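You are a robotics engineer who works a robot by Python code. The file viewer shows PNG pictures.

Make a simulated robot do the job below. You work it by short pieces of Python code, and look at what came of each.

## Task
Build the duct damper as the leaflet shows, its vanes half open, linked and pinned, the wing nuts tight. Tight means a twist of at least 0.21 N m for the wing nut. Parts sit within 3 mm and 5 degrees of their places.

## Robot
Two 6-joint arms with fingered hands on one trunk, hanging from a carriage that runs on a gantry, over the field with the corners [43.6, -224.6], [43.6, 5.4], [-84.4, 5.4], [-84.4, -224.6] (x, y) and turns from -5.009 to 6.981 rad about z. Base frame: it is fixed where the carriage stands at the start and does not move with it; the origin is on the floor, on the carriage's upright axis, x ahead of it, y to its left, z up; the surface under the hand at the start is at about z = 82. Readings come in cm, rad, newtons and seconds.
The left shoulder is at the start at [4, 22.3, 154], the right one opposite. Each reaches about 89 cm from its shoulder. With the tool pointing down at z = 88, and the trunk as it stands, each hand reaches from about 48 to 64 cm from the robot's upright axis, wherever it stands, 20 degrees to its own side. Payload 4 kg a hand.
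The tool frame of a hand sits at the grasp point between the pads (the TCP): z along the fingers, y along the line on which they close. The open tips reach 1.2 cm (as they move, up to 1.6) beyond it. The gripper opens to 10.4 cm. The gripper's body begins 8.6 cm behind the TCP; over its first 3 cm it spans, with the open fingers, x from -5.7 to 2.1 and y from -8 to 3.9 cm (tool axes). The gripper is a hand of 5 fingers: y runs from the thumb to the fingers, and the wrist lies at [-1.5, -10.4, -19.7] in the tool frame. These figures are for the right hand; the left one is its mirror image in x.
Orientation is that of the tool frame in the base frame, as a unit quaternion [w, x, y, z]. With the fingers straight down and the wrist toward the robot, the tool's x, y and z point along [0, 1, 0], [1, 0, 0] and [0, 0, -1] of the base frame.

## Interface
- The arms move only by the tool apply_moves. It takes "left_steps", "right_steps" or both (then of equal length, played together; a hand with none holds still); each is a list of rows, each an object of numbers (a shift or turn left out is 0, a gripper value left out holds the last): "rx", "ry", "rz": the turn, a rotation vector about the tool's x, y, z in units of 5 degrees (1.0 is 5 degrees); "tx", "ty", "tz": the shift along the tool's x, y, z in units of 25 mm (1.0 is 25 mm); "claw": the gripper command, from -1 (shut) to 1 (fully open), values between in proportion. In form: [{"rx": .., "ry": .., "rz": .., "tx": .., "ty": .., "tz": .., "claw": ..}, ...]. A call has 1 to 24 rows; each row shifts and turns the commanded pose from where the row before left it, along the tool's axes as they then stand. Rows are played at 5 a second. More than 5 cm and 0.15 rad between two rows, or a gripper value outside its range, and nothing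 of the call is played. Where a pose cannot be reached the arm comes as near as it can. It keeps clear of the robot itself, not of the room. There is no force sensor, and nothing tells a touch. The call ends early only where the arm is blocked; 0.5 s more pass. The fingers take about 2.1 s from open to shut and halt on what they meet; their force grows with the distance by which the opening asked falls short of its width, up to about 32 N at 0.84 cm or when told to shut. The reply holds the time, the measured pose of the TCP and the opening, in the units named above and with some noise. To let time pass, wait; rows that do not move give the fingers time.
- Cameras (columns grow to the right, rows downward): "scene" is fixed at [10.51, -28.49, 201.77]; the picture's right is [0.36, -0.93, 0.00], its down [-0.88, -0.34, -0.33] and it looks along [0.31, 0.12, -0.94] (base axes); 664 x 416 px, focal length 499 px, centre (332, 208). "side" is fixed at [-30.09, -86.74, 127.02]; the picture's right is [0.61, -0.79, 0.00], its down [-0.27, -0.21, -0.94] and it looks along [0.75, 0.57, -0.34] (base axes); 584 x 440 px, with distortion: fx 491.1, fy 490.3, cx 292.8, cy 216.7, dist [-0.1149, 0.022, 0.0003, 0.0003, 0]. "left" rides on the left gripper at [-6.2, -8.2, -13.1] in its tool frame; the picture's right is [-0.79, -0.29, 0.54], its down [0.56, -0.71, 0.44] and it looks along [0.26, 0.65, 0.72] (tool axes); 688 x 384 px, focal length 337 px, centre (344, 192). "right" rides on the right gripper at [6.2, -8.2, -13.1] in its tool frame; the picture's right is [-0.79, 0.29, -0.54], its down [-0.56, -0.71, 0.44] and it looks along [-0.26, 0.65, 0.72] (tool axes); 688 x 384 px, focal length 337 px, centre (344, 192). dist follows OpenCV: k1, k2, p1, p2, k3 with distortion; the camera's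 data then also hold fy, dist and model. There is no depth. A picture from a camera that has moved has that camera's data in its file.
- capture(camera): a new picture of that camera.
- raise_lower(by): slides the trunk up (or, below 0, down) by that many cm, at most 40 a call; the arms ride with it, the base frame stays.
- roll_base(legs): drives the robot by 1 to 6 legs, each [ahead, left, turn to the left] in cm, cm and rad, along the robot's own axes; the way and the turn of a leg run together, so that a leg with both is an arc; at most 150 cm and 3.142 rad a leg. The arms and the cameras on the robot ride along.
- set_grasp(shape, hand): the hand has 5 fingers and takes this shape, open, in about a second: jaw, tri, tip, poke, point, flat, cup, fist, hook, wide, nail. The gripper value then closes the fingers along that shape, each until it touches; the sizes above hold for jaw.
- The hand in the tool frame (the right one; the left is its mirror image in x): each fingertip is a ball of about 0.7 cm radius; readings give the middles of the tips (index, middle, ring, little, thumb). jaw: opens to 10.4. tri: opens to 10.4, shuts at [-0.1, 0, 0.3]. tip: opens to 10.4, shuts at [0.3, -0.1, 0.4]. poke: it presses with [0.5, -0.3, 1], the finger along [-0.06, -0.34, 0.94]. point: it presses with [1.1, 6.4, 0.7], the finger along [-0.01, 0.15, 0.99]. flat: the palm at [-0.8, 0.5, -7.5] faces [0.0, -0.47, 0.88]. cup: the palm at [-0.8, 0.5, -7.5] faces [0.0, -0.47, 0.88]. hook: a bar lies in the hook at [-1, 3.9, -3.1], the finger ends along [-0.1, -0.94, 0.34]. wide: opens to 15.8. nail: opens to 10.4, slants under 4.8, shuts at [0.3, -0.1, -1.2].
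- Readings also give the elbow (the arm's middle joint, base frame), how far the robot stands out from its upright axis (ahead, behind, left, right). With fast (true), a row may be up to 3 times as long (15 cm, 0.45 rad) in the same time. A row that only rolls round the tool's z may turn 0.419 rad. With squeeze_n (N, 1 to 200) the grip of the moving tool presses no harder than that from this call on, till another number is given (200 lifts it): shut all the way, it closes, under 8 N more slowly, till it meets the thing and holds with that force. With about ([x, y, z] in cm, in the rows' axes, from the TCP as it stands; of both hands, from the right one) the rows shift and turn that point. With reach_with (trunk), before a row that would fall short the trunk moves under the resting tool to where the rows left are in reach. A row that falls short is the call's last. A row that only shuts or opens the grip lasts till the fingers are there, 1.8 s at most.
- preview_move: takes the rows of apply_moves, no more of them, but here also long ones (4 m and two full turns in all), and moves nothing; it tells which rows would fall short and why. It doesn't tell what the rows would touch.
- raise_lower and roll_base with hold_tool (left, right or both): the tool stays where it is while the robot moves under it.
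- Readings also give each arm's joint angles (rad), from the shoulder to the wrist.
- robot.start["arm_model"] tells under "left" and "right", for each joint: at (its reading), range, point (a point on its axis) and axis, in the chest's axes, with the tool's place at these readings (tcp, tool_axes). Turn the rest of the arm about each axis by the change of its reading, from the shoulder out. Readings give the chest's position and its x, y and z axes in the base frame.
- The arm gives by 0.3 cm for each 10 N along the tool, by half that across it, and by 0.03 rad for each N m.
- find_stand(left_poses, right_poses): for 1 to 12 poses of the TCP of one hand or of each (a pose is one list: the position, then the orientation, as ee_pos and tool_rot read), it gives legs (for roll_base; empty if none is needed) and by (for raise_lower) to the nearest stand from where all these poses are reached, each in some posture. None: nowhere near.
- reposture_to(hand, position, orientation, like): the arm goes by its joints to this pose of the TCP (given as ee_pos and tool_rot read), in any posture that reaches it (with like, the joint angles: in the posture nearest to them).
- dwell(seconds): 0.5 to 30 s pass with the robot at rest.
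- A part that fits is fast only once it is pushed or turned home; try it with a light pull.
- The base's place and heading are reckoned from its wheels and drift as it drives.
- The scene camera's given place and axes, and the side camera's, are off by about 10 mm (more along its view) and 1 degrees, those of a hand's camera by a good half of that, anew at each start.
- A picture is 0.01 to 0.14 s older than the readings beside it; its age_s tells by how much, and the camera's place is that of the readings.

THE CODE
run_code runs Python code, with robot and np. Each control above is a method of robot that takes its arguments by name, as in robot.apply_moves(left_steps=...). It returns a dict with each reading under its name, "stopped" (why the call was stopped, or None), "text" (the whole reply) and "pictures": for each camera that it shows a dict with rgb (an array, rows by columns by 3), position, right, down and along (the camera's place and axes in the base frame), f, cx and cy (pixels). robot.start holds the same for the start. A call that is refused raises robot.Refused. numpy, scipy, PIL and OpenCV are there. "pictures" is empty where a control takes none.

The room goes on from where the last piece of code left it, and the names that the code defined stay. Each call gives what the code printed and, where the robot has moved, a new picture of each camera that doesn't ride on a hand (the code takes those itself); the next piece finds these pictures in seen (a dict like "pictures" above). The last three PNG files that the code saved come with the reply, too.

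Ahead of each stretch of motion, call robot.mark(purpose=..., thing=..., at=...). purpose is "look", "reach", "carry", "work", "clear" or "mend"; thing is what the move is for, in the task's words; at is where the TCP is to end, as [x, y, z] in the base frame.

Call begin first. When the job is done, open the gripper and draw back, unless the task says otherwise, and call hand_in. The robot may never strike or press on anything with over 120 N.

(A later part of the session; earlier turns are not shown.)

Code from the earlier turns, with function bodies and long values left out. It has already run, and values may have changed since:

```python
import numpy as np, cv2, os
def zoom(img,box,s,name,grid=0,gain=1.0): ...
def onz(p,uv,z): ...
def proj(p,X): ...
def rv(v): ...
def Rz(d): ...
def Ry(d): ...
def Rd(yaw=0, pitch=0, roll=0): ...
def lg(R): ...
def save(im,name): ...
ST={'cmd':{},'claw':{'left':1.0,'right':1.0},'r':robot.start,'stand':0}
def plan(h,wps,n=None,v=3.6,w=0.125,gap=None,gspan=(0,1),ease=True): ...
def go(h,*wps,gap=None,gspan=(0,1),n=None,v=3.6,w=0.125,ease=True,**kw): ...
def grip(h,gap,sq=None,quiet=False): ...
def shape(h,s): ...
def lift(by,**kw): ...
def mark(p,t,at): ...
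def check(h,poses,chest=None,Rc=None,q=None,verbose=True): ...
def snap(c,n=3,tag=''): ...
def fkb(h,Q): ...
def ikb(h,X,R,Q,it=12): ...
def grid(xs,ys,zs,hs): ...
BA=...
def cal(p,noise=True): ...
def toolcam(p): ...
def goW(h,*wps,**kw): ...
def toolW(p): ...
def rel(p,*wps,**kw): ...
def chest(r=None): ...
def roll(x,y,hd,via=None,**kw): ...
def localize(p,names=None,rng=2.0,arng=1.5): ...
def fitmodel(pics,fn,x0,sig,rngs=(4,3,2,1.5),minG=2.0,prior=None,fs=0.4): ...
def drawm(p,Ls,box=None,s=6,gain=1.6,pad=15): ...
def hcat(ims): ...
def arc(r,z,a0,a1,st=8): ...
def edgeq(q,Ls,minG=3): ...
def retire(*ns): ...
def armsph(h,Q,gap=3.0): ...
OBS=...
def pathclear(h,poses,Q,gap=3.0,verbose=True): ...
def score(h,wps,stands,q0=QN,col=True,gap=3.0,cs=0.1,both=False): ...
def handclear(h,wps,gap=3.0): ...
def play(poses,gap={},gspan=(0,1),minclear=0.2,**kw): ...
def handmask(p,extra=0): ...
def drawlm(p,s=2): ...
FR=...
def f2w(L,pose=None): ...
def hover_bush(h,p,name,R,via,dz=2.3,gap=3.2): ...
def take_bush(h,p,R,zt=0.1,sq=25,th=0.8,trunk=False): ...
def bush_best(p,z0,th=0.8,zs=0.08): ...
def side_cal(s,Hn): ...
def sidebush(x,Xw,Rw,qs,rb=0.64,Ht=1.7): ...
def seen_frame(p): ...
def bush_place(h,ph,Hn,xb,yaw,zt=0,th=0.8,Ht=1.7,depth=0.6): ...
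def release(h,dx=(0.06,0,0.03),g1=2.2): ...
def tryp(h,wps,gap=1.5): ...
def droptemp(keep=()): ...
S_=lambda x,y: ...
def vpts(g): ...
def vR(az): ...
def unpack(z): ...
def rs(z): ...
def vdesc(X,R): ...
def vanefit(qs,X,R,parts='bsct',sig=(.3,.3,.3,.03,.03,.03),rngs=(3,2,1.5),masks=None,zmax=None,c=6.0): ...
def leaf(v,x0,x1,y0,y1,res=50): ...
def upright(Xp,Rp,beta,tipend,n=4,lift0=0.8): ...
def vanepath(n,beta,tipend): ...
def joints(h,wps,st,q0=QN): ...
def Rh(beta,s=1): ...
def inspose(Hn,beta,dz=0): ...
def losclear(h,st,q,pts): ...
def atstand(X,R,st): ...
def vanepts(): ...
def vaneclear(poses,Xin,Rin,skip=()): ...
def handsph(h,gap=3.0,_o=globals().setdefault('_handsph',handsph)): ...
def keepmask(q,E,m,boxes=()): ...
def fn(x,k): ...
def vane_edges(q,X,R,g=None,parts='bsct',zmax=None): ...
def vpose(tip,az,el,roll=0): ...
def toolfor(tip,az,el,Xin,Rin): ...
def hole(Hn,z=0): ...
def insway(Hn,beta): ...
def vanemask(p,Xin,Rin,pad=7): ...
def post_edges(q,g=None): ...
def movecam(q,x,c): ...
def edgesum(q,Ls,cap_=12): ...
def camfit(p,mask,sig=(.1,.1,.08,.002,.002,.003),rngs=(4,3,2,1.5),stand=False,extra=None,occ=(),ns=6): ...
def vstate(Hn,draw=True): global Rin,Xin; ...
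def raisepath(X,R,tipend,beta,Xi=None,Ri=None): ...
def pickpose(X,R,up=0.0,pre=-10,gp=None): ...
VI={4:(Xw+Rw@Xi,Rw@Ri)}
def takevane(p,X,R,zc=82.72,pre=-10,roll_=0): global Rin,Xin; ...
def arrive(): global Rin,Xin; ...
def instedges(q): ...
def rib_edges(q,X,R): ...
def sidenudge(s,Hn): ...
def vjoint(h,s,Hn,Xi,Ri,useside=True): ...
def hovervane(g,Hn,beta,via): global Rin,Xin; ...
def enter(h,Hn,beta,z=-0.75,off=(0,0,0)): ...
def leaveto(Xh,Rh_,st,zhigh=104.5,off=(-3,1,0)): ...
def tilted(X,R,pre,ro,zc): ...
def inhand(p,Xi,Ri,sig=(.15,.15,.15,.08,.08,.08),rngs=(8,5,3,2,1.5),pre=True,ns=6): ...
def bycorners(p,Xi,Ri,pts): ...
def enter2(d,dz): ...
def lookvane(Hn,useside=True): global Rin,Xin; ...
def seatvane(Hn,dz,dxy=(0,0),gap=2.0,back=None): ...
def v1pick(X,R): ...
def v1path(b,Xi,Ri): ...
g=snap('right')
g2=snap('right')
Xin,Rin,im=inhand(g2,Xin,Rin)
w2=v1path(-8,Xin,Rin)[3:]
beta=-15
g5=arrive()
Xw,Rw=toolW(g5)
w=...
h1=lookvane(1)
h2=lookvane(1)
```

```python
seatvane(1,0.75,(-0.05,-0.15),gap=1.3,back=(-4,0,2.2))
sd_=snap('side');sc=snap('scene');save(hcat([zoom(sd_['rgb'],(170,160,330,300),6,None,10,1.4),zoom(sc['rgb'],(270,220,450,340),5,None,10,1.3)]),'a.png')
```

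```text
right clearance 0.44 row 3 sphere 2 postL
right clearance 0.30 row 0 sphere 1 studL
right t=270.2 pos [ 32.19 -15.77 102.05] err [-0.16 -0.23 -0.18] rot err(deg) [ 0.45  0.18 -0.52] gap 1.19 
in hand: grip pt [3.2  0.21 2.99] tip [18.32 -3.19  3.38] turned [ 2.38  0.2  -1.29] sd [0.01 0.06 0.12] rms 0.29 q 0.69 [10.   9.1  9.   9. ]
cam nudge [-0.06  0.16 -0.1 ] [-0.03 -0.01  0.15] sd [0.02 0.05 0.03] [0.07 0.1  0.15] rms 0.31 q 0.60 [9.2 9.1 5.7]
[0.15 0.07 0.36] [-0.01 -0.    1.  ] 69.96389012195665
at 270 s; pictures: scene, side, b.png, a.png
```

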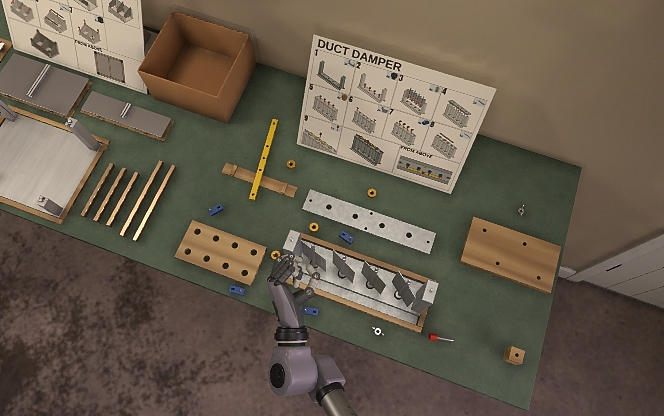

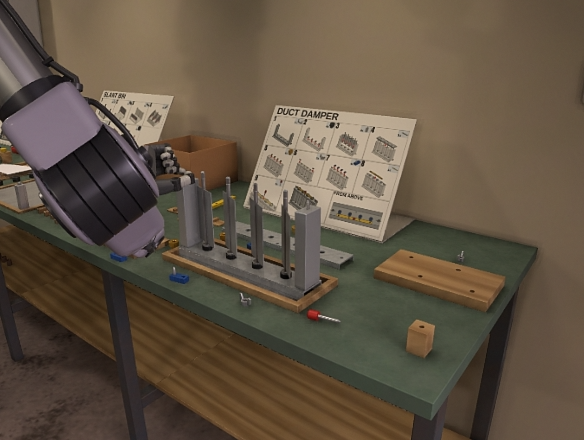

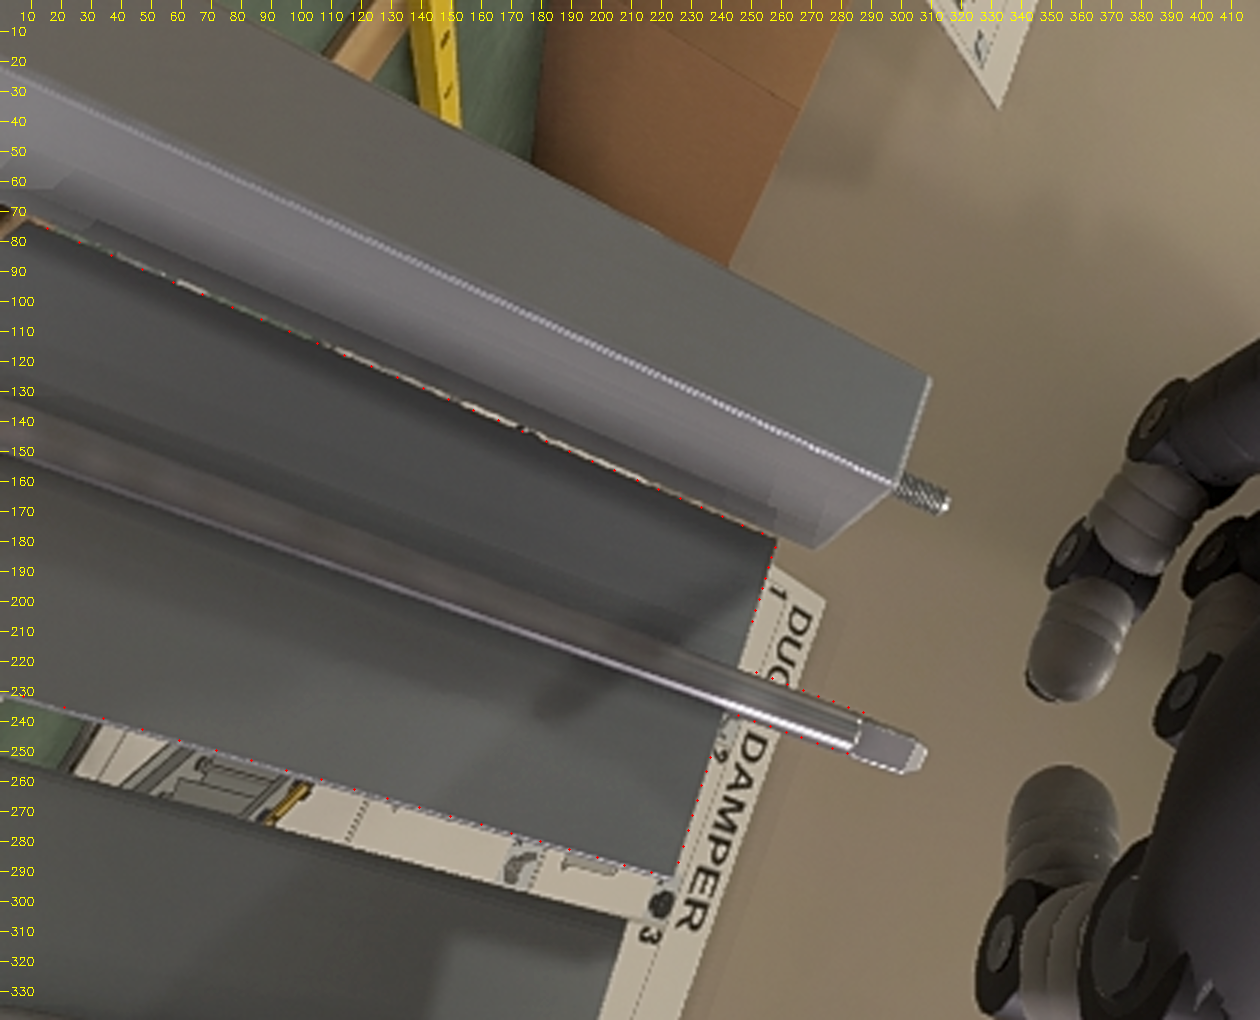

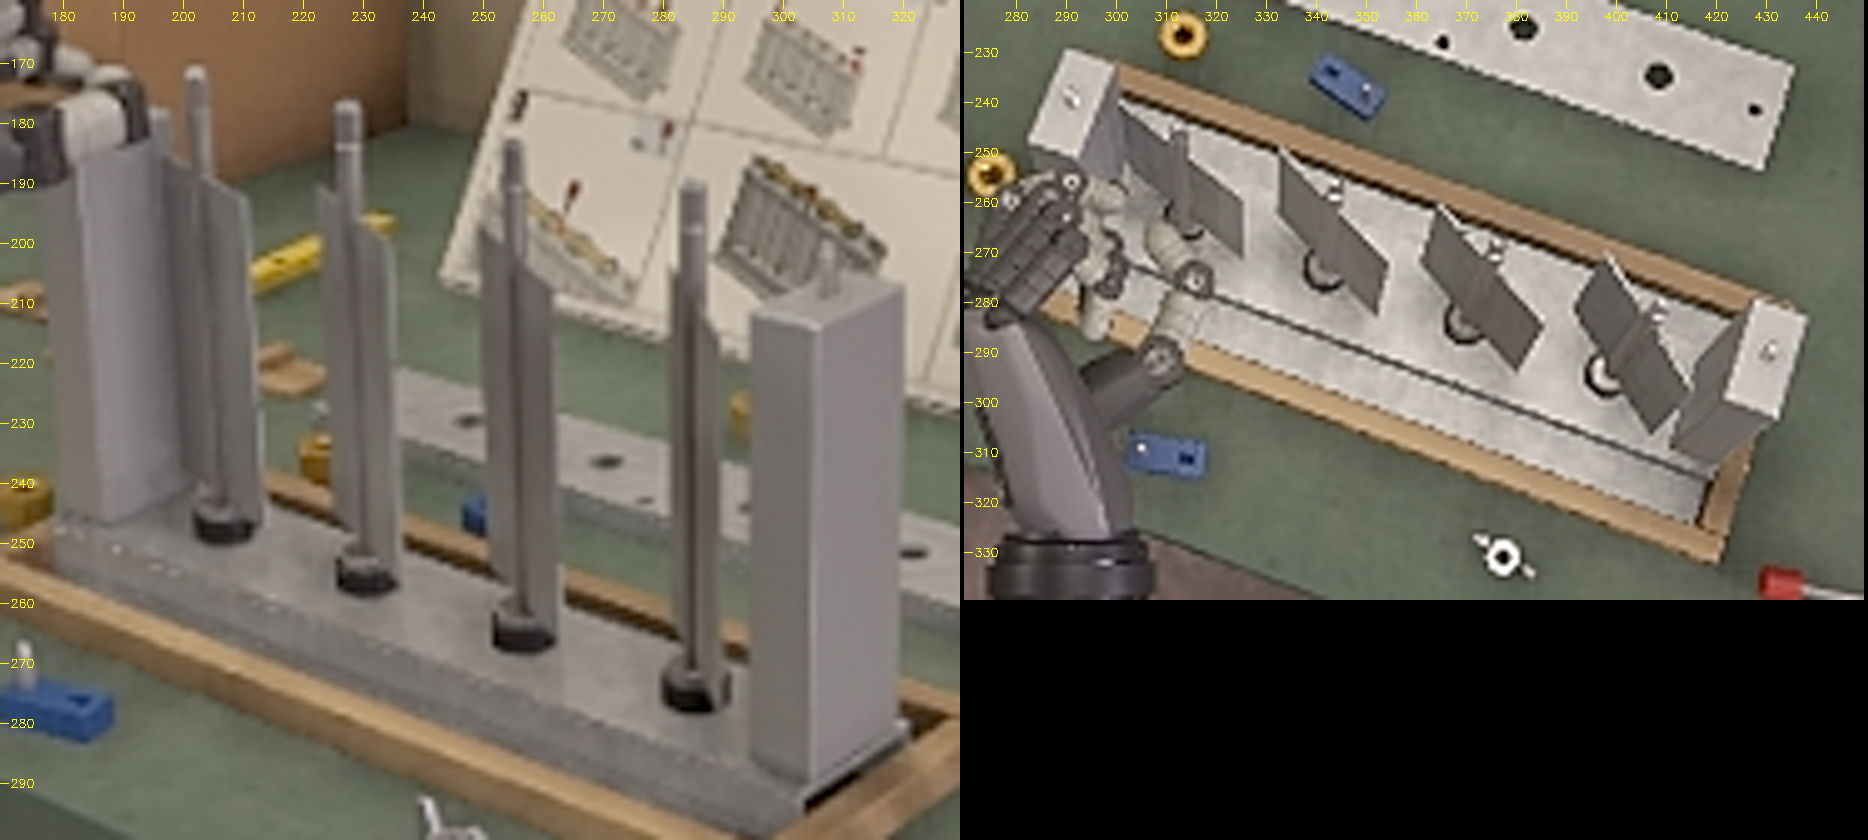

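```python
q=cal(sd_)
for k in(1,2,3,4):
    X,R=VI[k];(Xk,Rk),_=vanefit([q,cal(sc)],X,R,parts='bt',sig=(.06,.06,.2,.01,.01,.03),rngs=(2,1.5)) ;print(k,proj(q,hole(k,16.05)),Xk-hole(k),Rk[:,2])
print(proj(q,f2w([[-2.25,-16.6,14.1],[2.25,-16.6,14.1],[-2.25,-14.2,14.1],[0,-15.45,15.9],[0,15.45,15.9]])))
print({n:BA['lm'][n].round(2).tolist() for n in['T1','T2','T3','T4','Ts1','Ts2','Tpf','Tpb','b2','b3']})
save(hcat([zoom(sd_['rgb'],(275,180,330,225),16,None,5,1.3),zoom(sd_['rgb'],(190,165,265,205),12,None,5,1.3)]),'a.png')
OBS.pop('chan',None)
sh=ST['r']['right_shape'];ST['r']['right_shape']='tri'
for h in('right','left'):
    for yaw in(0,180):
        R=Rd(yaw);wp=[(np.array([50.3,-24.05,104.]),R),(np.array([50.3,-24.05,83.2]),R),(np.array([50.3,-24.05,104.]),R),(np.array([35.33,-26.06,104.]),R),(np.array([35.33,-26.06,98.6]),R)]
        out=[]
        for a in ((0,20,40,60,80,100,120,140) if h=='right' else (20,0,-20,-40,-60,-80,-100,-120,-140)):
            m=1 if h=='left' else -1;G=np.array([np.r_[np.array([45,-25])-(Rz(a)@[dx,m*dy,0])[:2],z,a] for dx in range(30,66,5) for dy in range(20,66,5) for z in(140,148,156)]);G=G[(G[:,0]<43)&(G[:,1]<5)]
            if not len(G): continue
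            ry=np.radians((yaw-a+180)%360-180);M,Cm=score(h,wp,G,np.array([0,.5,0,1.4,0,-1,-ry*(1 if h=='right' else 1)]),gap=7.5,both=True);MM=np.minimum(M,Cm*.15);j=MM.argmax();out.append((G[j].round().tolist(),round(float(M[j]),2),round(float(Cm[j]),1)))
        print(h,yaw,handclear(h,wp[:4],7.5),[o for o in out if o[1]>0])
ST['r']['right_shape']=sh
```

```text
az -137.4 el 89.8 roll 0.2 tip [ 35.33 -15.53  83.57] top [ 35.28 -15.58 101.22] sd [0.03 0.03 0.05] [0.26 0.26 0.31] rms 0.31 q [0.69, 0.79]
1 [202.1  170.96] [-0.    0.02  0.47] [-0. -0.  1.]
az 124.5 el 89.7 roll -0.1 tip [ 35.33 -22.59  83.55] top [ 35.29 -22.52 101.2 ] sd [0.03 0.02 0.05] [0.24 0.26 0.29] rms 0.29 q [0.65, 0.86]
2 [227.27 176.49] [-0.   -0.02  0.45] [-0.  0.  1.]
az -165.2 el 89.6 roll 0.3 tip [ 35.36 -29.56  83.39] top [ 35.24 -29.59 101.04] sd [0.03 0.02 0.05] [0.2  0.24 0.3 ] rms 0.30 q [0.7, 0.86]
3 [254.81 182.55] [ 0.02 -0.    0.29] [-0.01 -0.    1.  ]
az 69.1 el 89.6 roll -0.3 tip [ 35.29 -36.63  83.46] top [ 35.33 -36.52 101.11] sd [0.02 0.02 0.07] [0.21 0.24 0.28] rms 0.32 q [0.54, 0.8]
4 [285.02 189.23] [-0.03 -0.06  0.36] [0.   0.01 1.  ]
[[305.75 214.66]
 [320.92 207.66]
 [294.19 211.75]
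 [308.08 199.73]
 [185.91 171.84]]
{'T1': [50.34, -13.54, 83.44], 'T2': [50.34, -20.54, 83.43], 'T3': [50.35, -27.53, 83.43], 'T4': [50.35, -34.53, 83.43], 'Ts1': [50.35, -8.64, 83.44], 'Ts2': [50.37, -39.42, 83.44], 'Tpf': [48.26, -24.03, 83.44], 'Tpb': [52.47, -24.02, 83.44], 'b2': [57.5, -22.42, 84.15], 'b3': [43.96, -12.01, 84.15]}
right 0 (0.37, 14, 32, 'S2') [([10.0, 0.0, 148.0, 0.0], 0.01, -0.3), ([-24.0, 3.0, 140.0, 20.0], 0.33, -0.6)]
right 180 (0.8, 14, 0, 'table') [([-5.0, -31.0, 148.0, 60.0], 0.07, 8.8), ([0.0, -48.0, 148.0, 80.0], 0.29, 9.5), ([16.0, -61.0, 156.0, 100.0], 0.44, 9.6), ([32.0, -73.0, 156.0, 120.0], 0.46, 3.3), ([43.0, -82.0, 156.0, 140.0], 0.22, 0.1)]
left 0 (-0.31, 14, 32, 'S2') [([21.0, -76.0, 156.0, 20.0], 0.37, 2.6), ([-5.0, -70.0, 148.0, 0.0], 0.27, 1.8), ([-16.0, -61.0, 148.0, -20.0], 0.1, 1.2), ([-34.0, -19.0, 140.0, -60.0], 0.19, -2.2)]
left 180 (0.8, 14, 0, 'table') []
at 270 s; pictures: a.png
```

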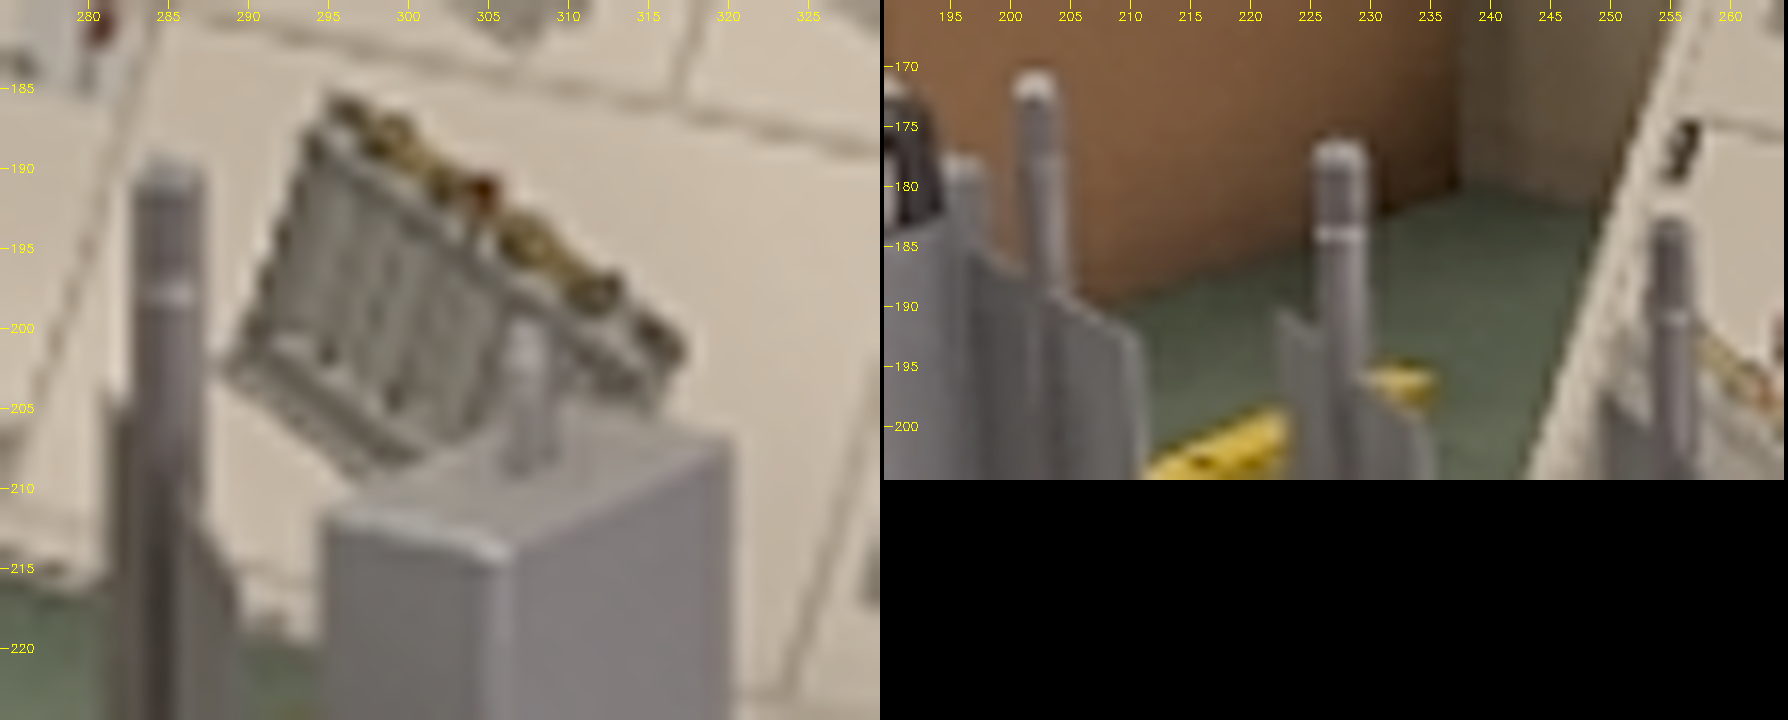

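```python
FR['g'][4]=14.27
for n in('postL','postR'): OBS[n]=tuple(OBS[n][:5])+(98.7,)
retire('K1','K2','K3','K4')
sh=ST['r']['right_shape'];ST['r']['right_shape']='tri'
R=Rd(180);wp=[(np.array([50.3,-24.05,105.]),R),(np.array([50.3,-24.05,83.2]),R),(np.array([50.3,-24.05,104.]),R),(np.array([35.33,-26.06,104.]),R),(np.array([35.33,-26.06,98.6]),R)]
G=grid(range(4,36,3),range(-80,-52,3),(148,152,156),(95,105,115));M,Cm=score('right',wp,G,np.array([0,.5,0,1.4,0,-1,-1.3]),gap=7.5,both=True);MM=np.minimum(M,Cm*.15)
def los2(h,st,q,cam,pts,gap=6):
    C,r=armsph(h,q[None],gap);X,R,Pn,Ax=fkb(h,q[None]);sh,el=Pn[0,1],Pn[0,2]
    C=np.vstack([C[0],[sh+(el-sh)*t for t in(0,.25)],[[0,y,0] for y in(-15,0,15)]]);r=np.r_[r,8,6,13,13,13];C=C@Rz(st[3]).T+st[:3];out=[]
    for P_ in pts:
        d=P_-cam;L=np.linalg.norm(d);d/=L;t=np.clip((C-cam)@d,0,L);out.append(round(float((np.linalg.norm(cam+t[:,None]*d-C,axis=1)-r).min()),1))
    return out
for z in(148,152,156):
    for a in(95,105,115):
        j=np.where((G[:,2]==z)&(G[:,3]==a),MM,-9).argmax();q_=joints('right',wp,G[j],np.array([0,.5,0,1.4,0,-1,-1.3]));print(G[j],M[j].round(2),Cm[j].round(1),los2('right',G[j],q_[-1,:7],cal(sc)['position'],[f2w([0,y,16]) for y in(15.45,10.5,-10.5,-15.45)]),q_[-1,:7])
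ST['r']['right_shape']=sh;print(ST['r']['right_joint angles'])
```

```text
[ 10. -65. 148.  95.] 0.36 9.7 [8.4, 3.9, 7.7, 9.5] [-0.06  0.46  0.    1.91  1.1  -1.62 -1.23]
[ 19. -71. 148. 105.] 0.39 9.9 [8.4, 3.9, 7.7, 10.7] [-0.03  0.4   0.    1.9   1.   -1.56 -1.1 ]
[ 28. -80. 148. 115.] 0.43 7.6 [8.4, 3.9, 7.7, 11.0] [ 0.12  0.37  0.    1.71  0.94 -1.5  -1.03]
[ 13. -59. 152.  95.] 0.36 9.8 [8.4, 3.9, 7.7, 9.6] [-0.24  0.35  0.    1.99  0.97 -1.56 -1.29]
[ 19. -68. 152. 105.] 0.44 9.8 [8.4, 3.9, 7.7, 10.7] [-0.12  0.35  0.    1.88  0.96 -1.49 -1.18]
[ 28. -74. 152. 115.] 0.45 4.7 [8.4, 3.9, 7.7, 11.1] [-0.05  0.32  0.    1.8   0.88 -1.42 -1.06]
[ 13. -56. 156.  95.] 0.4 9.5 [8.4, 3.9, 7.7, 8.1] [-0.31  0.31  0.    1.93  0.93 -1.48 -1.39]
[ 19. -62. 156. 105.] 0.41 9.0 [8.4, 3.9, 7.7, 10.9] [-0.28  0.31  0.    1.91  0.9  -1.39 -1.26]
[ 28. -71. 156. 115.] 0.46 5.4 [8.4, 3.9, 7.7, 11.2] [-0.12  0.26  0.    1.76  0.84 -1.34 -1.14]
[-0.468, 0.574, 0.0, 1.597, -1.763, -0.764, 1.042]
at 270 s; pictures: none, as the robot has not moved
```

```python
st=(19,-68,105);Rc_=Rd(180);Xh=np.array([50.35,-24.05,106.0]);dz=152-chest()[0][2]
Xa,Ra=atstand(Xh-[0,0,dz],Rc_,st);X,R=ST['cmd']['right'];print(Xa,dz)
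wps=[(X+[-5,0,0],R@Ry(0)@rv([0,0,0])),(np.array([24,-17,99.]),Rz(5)@rv([0,np.radians(45),0])@R),(Xa+[2,0,2],Rz(-45)@Ra),(Xa,Ra)]
wps=wps[:1]+[(wps[1][0],rv([0,np.radians(48),0])@R)]+wps[2:]
ps_=plan('right',wps);Q,E=check('right',ps_);pathclear('right',ps_,Q,2.0);print(len(ps_),[np.degrees(np.linalg.norm(lg(a[1].T@b[1]))).round() for a,b in zip(wps[:-1],wps[1:])],np.degrees(np.linalg.norm(lg(R.T@Ra))))
ps2=plan('right',[wps[0],(Xa,Ra)]);Q,E=check('right',ps2);pathclear('right',ps2,Q,2.0);print(len(ps2))
```

```text
[ 20.95 -14.03  94.26] 11.740000000000009
right max err 4.16 margins [0.11 0.63 0.3  1.07 1.14 1.99] min|q5| 0.04 max dq 0.46 end [-1.04  1.93  0.    2.06  1.46 -0.04 -0.67]
right clearance 4.02 row 0 sphere 1 postL
23 [np.float64(48.0), np.float64(44.0), np.float64(45.0)] 105.07295017892963
right max err 0.52 margins [0.2  0.9  0.46 1.07 0.75 1.47] min|q5| 0.11 max dq 0.92 end [-0.22  0.97  0.    1.43 -1.46  1.25  1.5 ]
right clearance 4.04 row 0 sphere 1 postL
18
at 270 s; pictures: none, as the robot has not moved
```

```python
src='''
def jointpath(h,X1,R1,seed,via=None,N=40):
    """poses along a straight line in joint space from now to (X1,R1) (reading frame)"""
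    Xc,Rc=chest();q0=np.array(ST['r'][h+'_joint angles'],float);X0,R0_=ST['cmd'][h]
    q0=ikb(h,(Rc.T@(X0-Xc))[None],(Rc.T@R0_)[None],q0[None],20)[0][0]
    q1,e=ikb(h,(Rc.T@(X1-Xc))[None],(Rc.T@R1)[None],np.array(seed,float)[None],40);q1=q1[0];assert e[0]<0.05,e
    t=np.linspace(0,1,N+1)[1:,None];Q=q0+(q1-q0)*t+(0 if via is None else 4*t*(1-t)*np.array(via))
    X,R,_,_=fkb(h,Q);out=[(Rc@x+Xc,Rc@r) for x,r in zip(X,R)];out[-1]=(np.array(X1,float),R1);print('to',q1.round(2));return out
'''
open('lib18.py','w').write(src);exec(src)
wj=jointpath('right',Xa,Ra,[0,.8,0,1.5,1.3,-1.3,-1.5],via=[0,0,0,0,0,0.1,0]);ps_=plan('right',wj);Q,E=check('right',ps_);print(len(ps_));print(np.array([x for x,_ in ps_[::2]]).T.round(1))
print(handclear('right',[(x+[0,0,dz],r) for x,r in ps_],2))
```

```text
to [-0.28  1.06  0.    1.86  1.61 -1.16 -1.22]
right max err 0.01 margins [0.69 1.   0.65 1.23 0.85 1.78] min|q5| 0.76 max dq 0.24 end [-0.28  1.06  0.    1.86  1.61 -1.16 -1.22]
20
[[ 33.8  37.9  40.1  40.4  39.1  36.6  33.3  29.4  25.2  21.6]
 [-16.7 -20.4 -22.8 -23.8 -23.4 -22.1 -20.3 -18.2 -16.1 -14.3]
 [102.4 101.9  99.8  97.1  94.5  92.6  91.6  91.5  92.4  93.9]]
(2.07, 23, 1, 'S1')
at 270 s; pictures: none, as the robot has not moved
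```

```python
Xh=np.array([50.35,-24.05,108.0]);mark('reach','top channel',[50.35,-24.05,83.3])
lift(float(dz));Xa,Ra=atstand(Xh,Rc_,st)
wj=jointpath('right',Xa,Ra,[0,.8,0,1.5,1.3,-1.3,-1.5],via=[-0.12,0,0,0.15,0,0.1,0]);print(handclear('right',wj,2),np.array([x for x,_ in wj[::5]]).T.round(1))
go('right',*wj,minclear=2.5,w=0.135)
shape('right','tri')
roll(*st)
goW('right',([50.35,-24.05,92],Rc_),gap=7.2)
p=snap('right');save(drawlm(p),'a.png');print(p['tips'])
```

```text
left t=272.2 pos [-34.71  46.61 114.44] err [-0.12 -0.26  0.03] rot err(deg) [ 0.21 -0.05 -0.17] gap 3.36 
right t=272.2 pos [ 32.12 -15.69 113.67] err [-0.23 -0.15 -0.3 ] rot err(deg) [ 0.45  0.18 -0.52] gap 1.19 
to [-0.32  1.16  0.    1.91  1.69 -1.09 -1.19]
(4.57, 23, 1, 'S1') [[ 32.9  34.9  36.   35.9  34.5  31.7  28.1  24. ]
 [-16.2 -18.9 -20.5 -21.1 -20.9 -19.9 -18.3 -16.2]
 [114.2 114.4 112.8 110.3 107.4 105.2 104.2 105.3]]
right t=276.4 pos [ 20.48 -14.04 108.  ] err [-0.36 -0.05  0.  ] rot err(deg) [ 0.73  0.36 -0.53] gap 1.2 
legs [[-43.2, -64.27, 0.94]] chest [ 19.68 -67.39 151.87] 106.05 [19.73, -67.63, 1.852] None
left t=281.6 pos [-31.31 -33.35 114.48] err [ 0.16 -0.31  0.04] rot err(deg) [ 0.15  0.27 -0.3 ] gap 3.36 
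right t=281.6 pos [ 50.01 -23.19 107.92] err [-0.2  -0.32 -0.1 ] rot err(deg) [ 0.07  0.56 -0.4 ] gap 10.3 
right t=283.5 pos [ 49.83 -24.36  92.05] err [-0.34 -0.4   0.05] rot err(deg) [ 0.08  0.73 -0.76] gap 7.74 
[[ 0.96  4.88  0.44]
 [-0.99  4.29  0.42]
 [-2.59 -0.64 -5.47]
 [-4.24 -1.03 -6.24]
 [ 0.06 -4.37  0.22]]
at 283 s; pictures: scene, side, a.png
```

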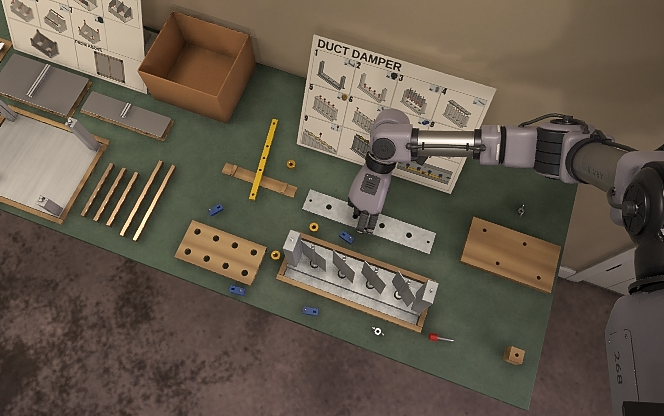

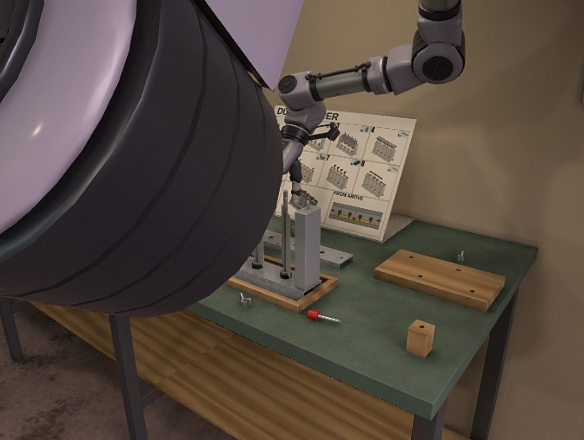

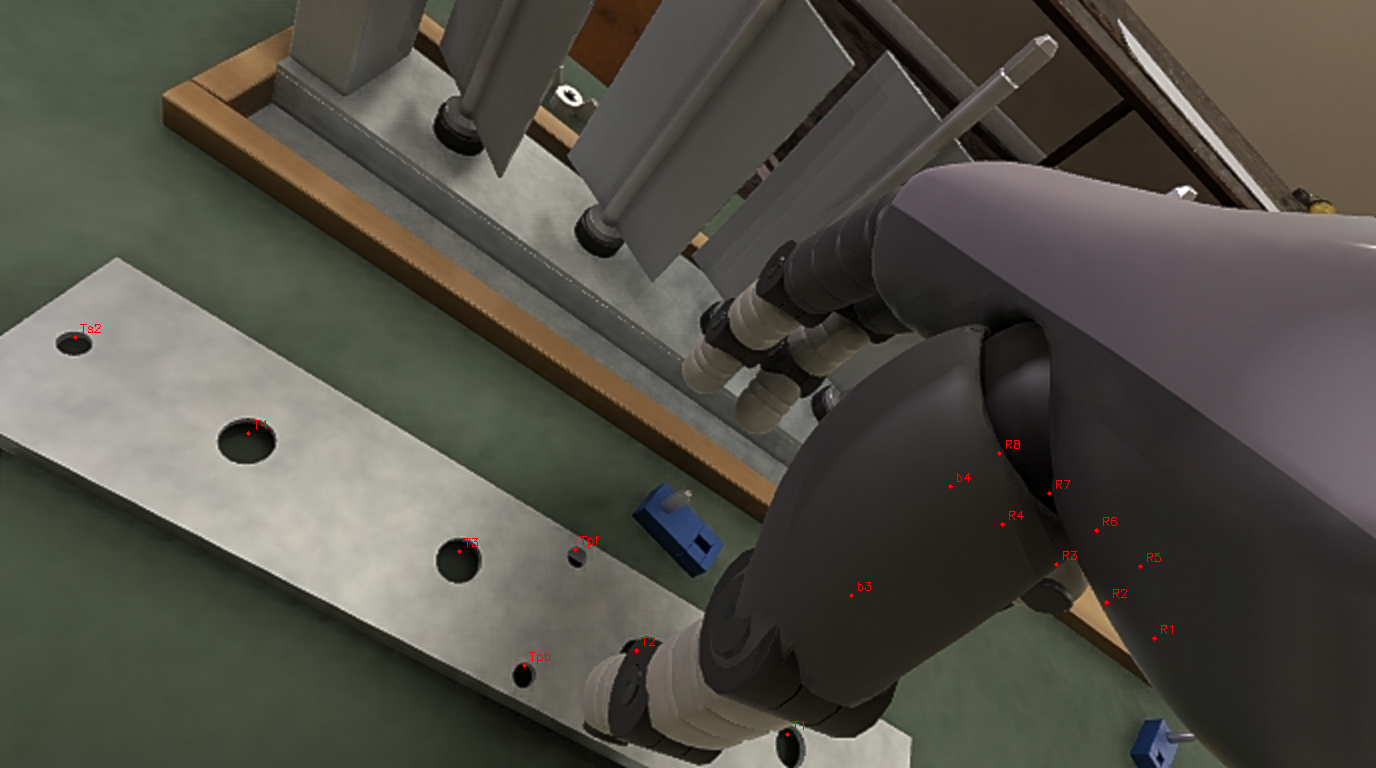

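```python
o=localize(p,['Ts2','T4','T3','Tpf','Tpb','T1'],rng=0.8,arng=0.5)
src='''
CG=dict(w=2.8,l=16.7,h=1.35,t=0.2)
CH={'T1':(0,10.5,.7),'T2':(0,3.5,.7),'T3':(0,-3.5,.7),'T4':(0,-10.5,.7),'Ts1':(0,15.4,.355),'Ts2':(0,-15.4,.355),'Tpf':(-2.1,0,.355),'Tpb':(2.1,0,.355)}
def chan_edges(q,X,R,g=None,holes=None,flange=True):
    """X: centre of the top face"""
    g=g or CG;w,l,h,t=[g[k] for k in'wlht'];c=R.T@(q['position']-X);W=lambda P_:np.asarray(P_,float)@R.T+X;E=[]
    for sx in(1,-1):
        near=c[0]*sx>2.8
        E.append(W(np.linspace([sx*w,-l+.3,0],[sx*w,l-.3,0],48)))
        if near and flange: E.append(W(np.linspace([sx*w,-l+.3,-h],[sx*w,l-.3,-h],48)))
    for sy in(1,-1): E.append(W(np.linspace([-w+.3,sy*l,-t*(c[1]*sy>16.7)],[w-.3,sy*l,-t*(c[1]*sy>16.7)],12)))
    for n in (CH if holes is None else holes):
        x,y,r=CH[n];v=np.array([x,y,0])-c;a=np.degrees(np.arctan2(v[1],v[0]));E.append(W(arc(r,0,a+100,a+260,10)+[x,y,0]))
        E.append(W(arc(r,0,a-70,a+70,14)+[x,y,0]))
    return E
def chanfit(qs,masks,X,R,sig=(.2,.2,.1,.01,.01,.01),rngs=(4,3,2,1.5),free=False,holes=None,flange=True):
    keeps=[keepmask(q,chan_edges(q,X,R,None,holes,flange),m) for q,m in zip(qs,masks)]
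    def gg(x): return dict(CG,w=CG['w']+x[6],l=CG['l']+x[7],h=CG['h']+x[8]) if free else CG
    fn=lambda x,k:[L[i] for L,i in zip(chan_edges(qs[k],X+x[:3],rv(x[3:6])@R,gg(x),holes,flange),keeps[k]) if i is not None]
    x,sd,e=fitmodel(qs,fn,np.zeros(9 if free else 6),list(sig)+([.1,.2,.2] if free else []),rngs=rngs,minG=1.5)
    X2,R2=X+x[:3],rv(x[3:6])@R;print('channel',X2,'turn',np.degrees(x[3:6]),'sd',sd[:3],np.degrees(sd[3:6]),'rms %.2f'%e,[round(float(edgeq(q,fn(x,k),2)),2) for k,q in enumerate(qs)],gg(x) if free else '')
    return X2,R2,[fn(x,k) for k in range(len(qs))],gg(x)
'''
open('lib18.py','a').write(src);exec(src)
q=cal(p);Xc0,Rc0,Es,g_=chanfit([q],[handmask(p)],np.array([50.35,-24.03,83.54]),np.eye(3),free=True,rngs=(6,4,3,2,1.5))
save(drawm(q,Es[0],(0,110,480,384),3,1.2),'a.png')
cr=onz(q,(351,272),83.2);print('c4 slot',cr,onz(q,(340,251),83.2))
```

```text
n 317 median px 0.08 view rms [0.04 0.04 0.04] [0.04 0.05 0.06]
outliers []
stand 11 [-0.11 -0.16] -0.16 score 290 ['T3', 'Tpb']
channel [ 50.36 -24.01  83.55] turn [ 0.06  0.12 -0.19] sd [0.01 0.01 0.03] [0.19 0.36 0.07] rms 0.21 [0.93] {'w': np.float64(2.806340369654138), 'l': np.float64(16.59787548152072), 'h': np.float64(0.057654517582444775), 't': 0.2}
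c4 slot [ 44.89 -19.26  83.2 ] [ 43.77 -20.79  83.2 ]
at 283 s; pictures: a.png
```

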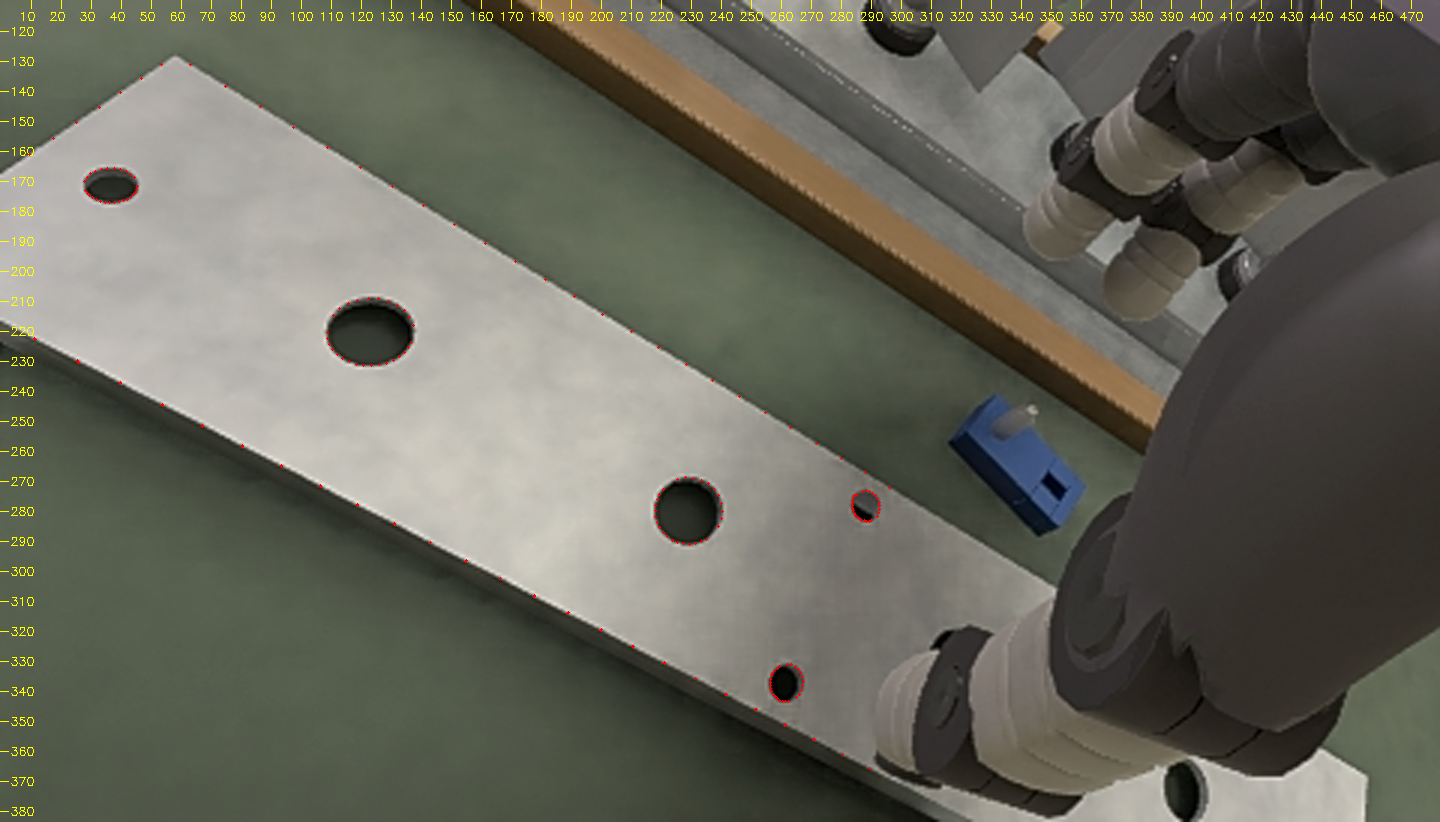

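```python
CG.update(l=16.6,h=1.4)
Rg=Rz(-0.19)@Rd(180,1.4);Xg=Xc0*[1,1,0]+[0,0,82.92]-Rg@[0,0.02,0.33];print(Xg)
rel(p,(Xg+[0,0,2.2],Rg),gap=6.6)
p2=snap('right');print(p2['tips'][[0,1,4]])
Xc1,Rc1,Es,_=chanfit([cal(p2)],[handmask(p2)],Xc0,Rc0,flange=False,rngs=(6,4,3,2,1.5));Xw,Rw=toolW(p2);print('in tool',Rw.T@(Xc1-Xw),np.degrees(lg(Rw@Rg.T)))
save(drawm(cal(p2),Es[0],(0,0,688,384),2,1.2),'a.png')
```

```text
[ 50.39 -24.01  83.25]
right t=284.8 pos [ 50.38 -24.05  85.4 ] err [-0.39 -0.46  0.  ] rot err(deg) [-0.11  0.67 -0.51] gap 6.71 
[[ 0.85  3.97  0.44]
 [-1.04  4.05  0.37]
 [-0.06 -4.06  0.23]]
channel [ 50.42 -24.3   83.66] turn [ 0.01  0.1  -0.02] sd [0.02 0.01 0.03] [0.13 0.17 0.08] rms 0.21 [0.94] 
in tool [ 0.01 -0.12  1.87] [-0.13 -0.21  0.07]
at 285 s; pictures: scene, side, a.png
```

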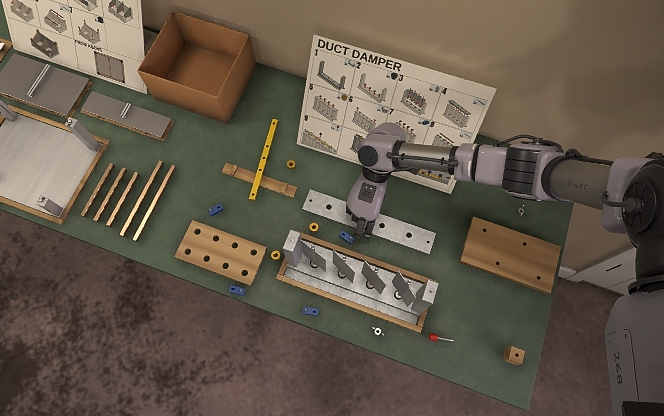

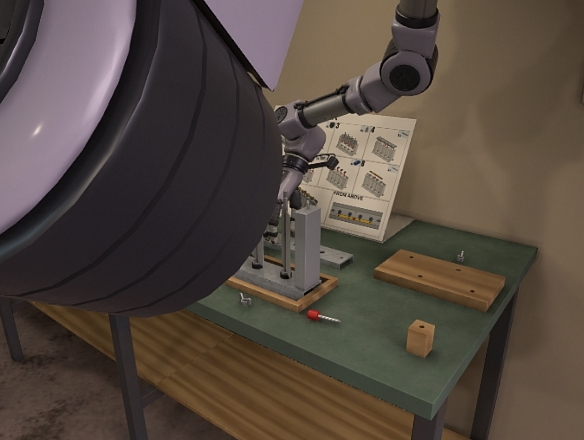

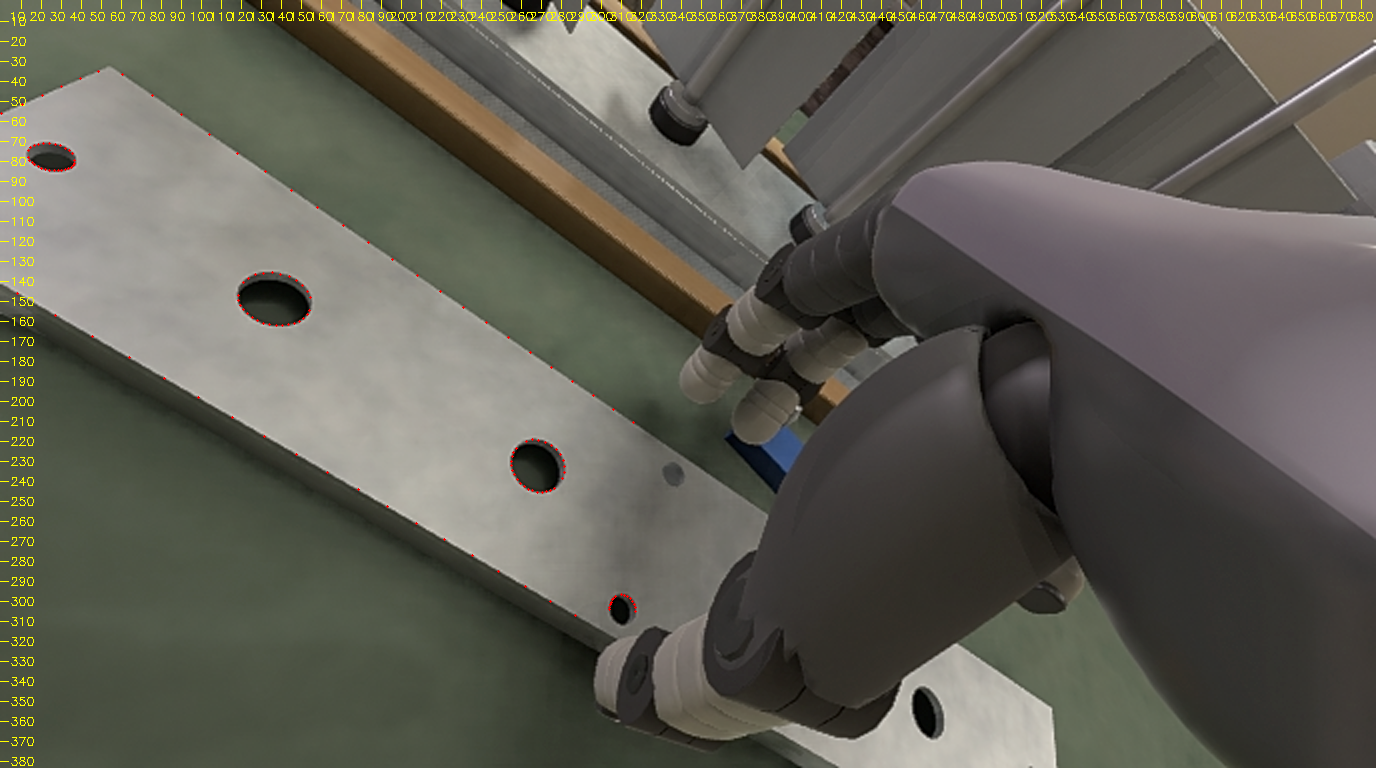

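```python
X,R=ST['cmd']['right'];Xn=X+R@[0,-0.06,2.17]
go('right',Xn,v=1.2,minclear=-0.3)
r=grip('right',0,25,quiet=True);r=play({'right':[ST['cmd']['right']]*2},minclear=-1);print(r['right_fingertips'])
assert 4.9<r['right_finger_gap']<5.9
mark('carry','top channel',[35.33,-26.06,98.6])
go('right',Xn+[0,0,2.5],v=1.0,minclear=-1)
g=snap('right');Rin=Rw.T@Rc1;Xin=np.array([0,-0.05,-0.3])
Xin,Rin,Es,_=chanfit([toolcam(g)],[handmask(g)],Xin,Rin,sig=(.2,.2,.2,.03,.03,.03),flange=False,rngs=(10,6,4,3,2,1.5));print(g['tips'][[0,1,4]],Rin)
save(drawm(toolcam(g),Es[0],(0,0,688,384),2,1.2),'a.png')
```

```text
right clearance 0.83 row 3 sphere 8 table
right t=286.1 pos [ 50.44 -23.91  83.34] err [-0.36 -0.32  0.11] rot err(deg) [-0.11  0.51 -0.51] gap 6.71 
right clearance 0.84 row 0 sphere 8 table
right t=288.2 pos [ 50.4  -23.9   83.33] err [-0.4  -0.31  0.1 ] rot err(deg) [-0.11  0.51 -0.51] gap 4.53 
[[0.88, 3.23, 0.33], [-1.05, 3.22, 0.31], [-2.79, -0.47, -6.44], [-4.23, -0.74, -6.88], [0.01, -3.15, 0.29]]
Traceback (most recent call last):
  File "code168", line 4, in <module>
    assert 4.9<r['right_finger_gap']<5.9
           ^^^^^^^^^^^^^^^^^^^^^^^^^^^^^
AssertionError
at 288 s; pictures: scene, side
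```

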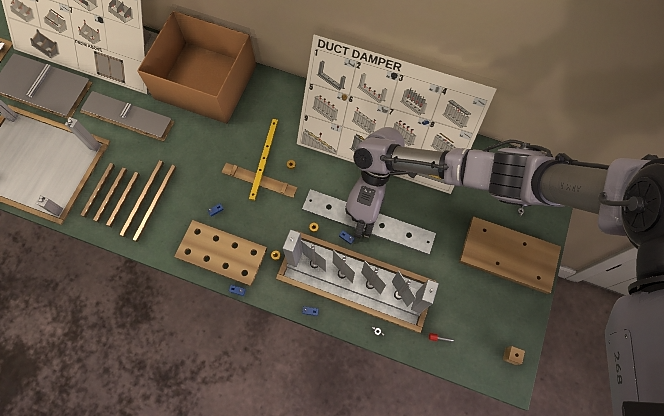

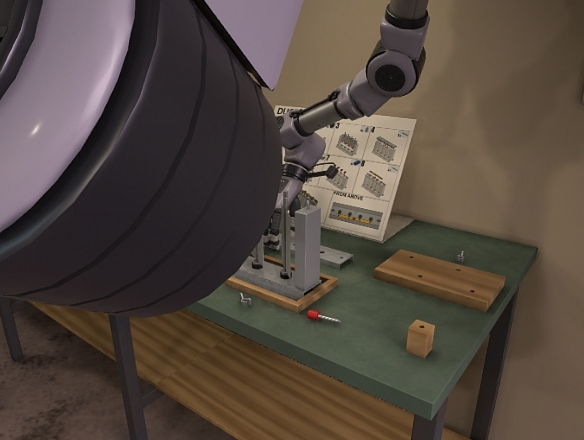

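```python
mark('carry','top channel',[35.33,-26.06,98.6])
go('right',Xn+[0,0,2.5],v=1.0,minclear=-1)
g=snap('right');Rin=Rw.T@Rc1;Xin=np.array([0,-0.05,-0.3])
Xin,Rin,Es,_=chanfit([toolcam(g)],[handmask(g)],Xin,Rin,sig=(.2,.2,.2,.03,.03,.03),flange=False,rngs=(10,6,4,3,2,1.5));print(g['tips'][[0,1,4]],Rin)
save(drawm(toolcam(g),Es[0],(0,0,688,384),2,1.2),'a.png')
```

```text
right t=289.8 pos [ 50.7  -23.93  85.64] err [-0.1  -0.34 -0.09] rot err(deg) [-0.11  0.51 -0.51] gap 4.44 
channel [ 0.09 -0.06 -0.15] turn [-0.43 -0.84 -0.39] sd [0.01 0.03 0.05] [0.22 0.2  0.13] rms 0.26 [0.98] 
[[ 0.88  3.23  0.33]
 [-1.05  3.22  0.31]
 [-0.02 -3.29  0.31]] [[-0.01 -1.    0.02]
 [-1.    0.01  0.01]
 [-0.01 -0.02 -1.  ]]
at 290 s; pictures: scene, side, a.png
```

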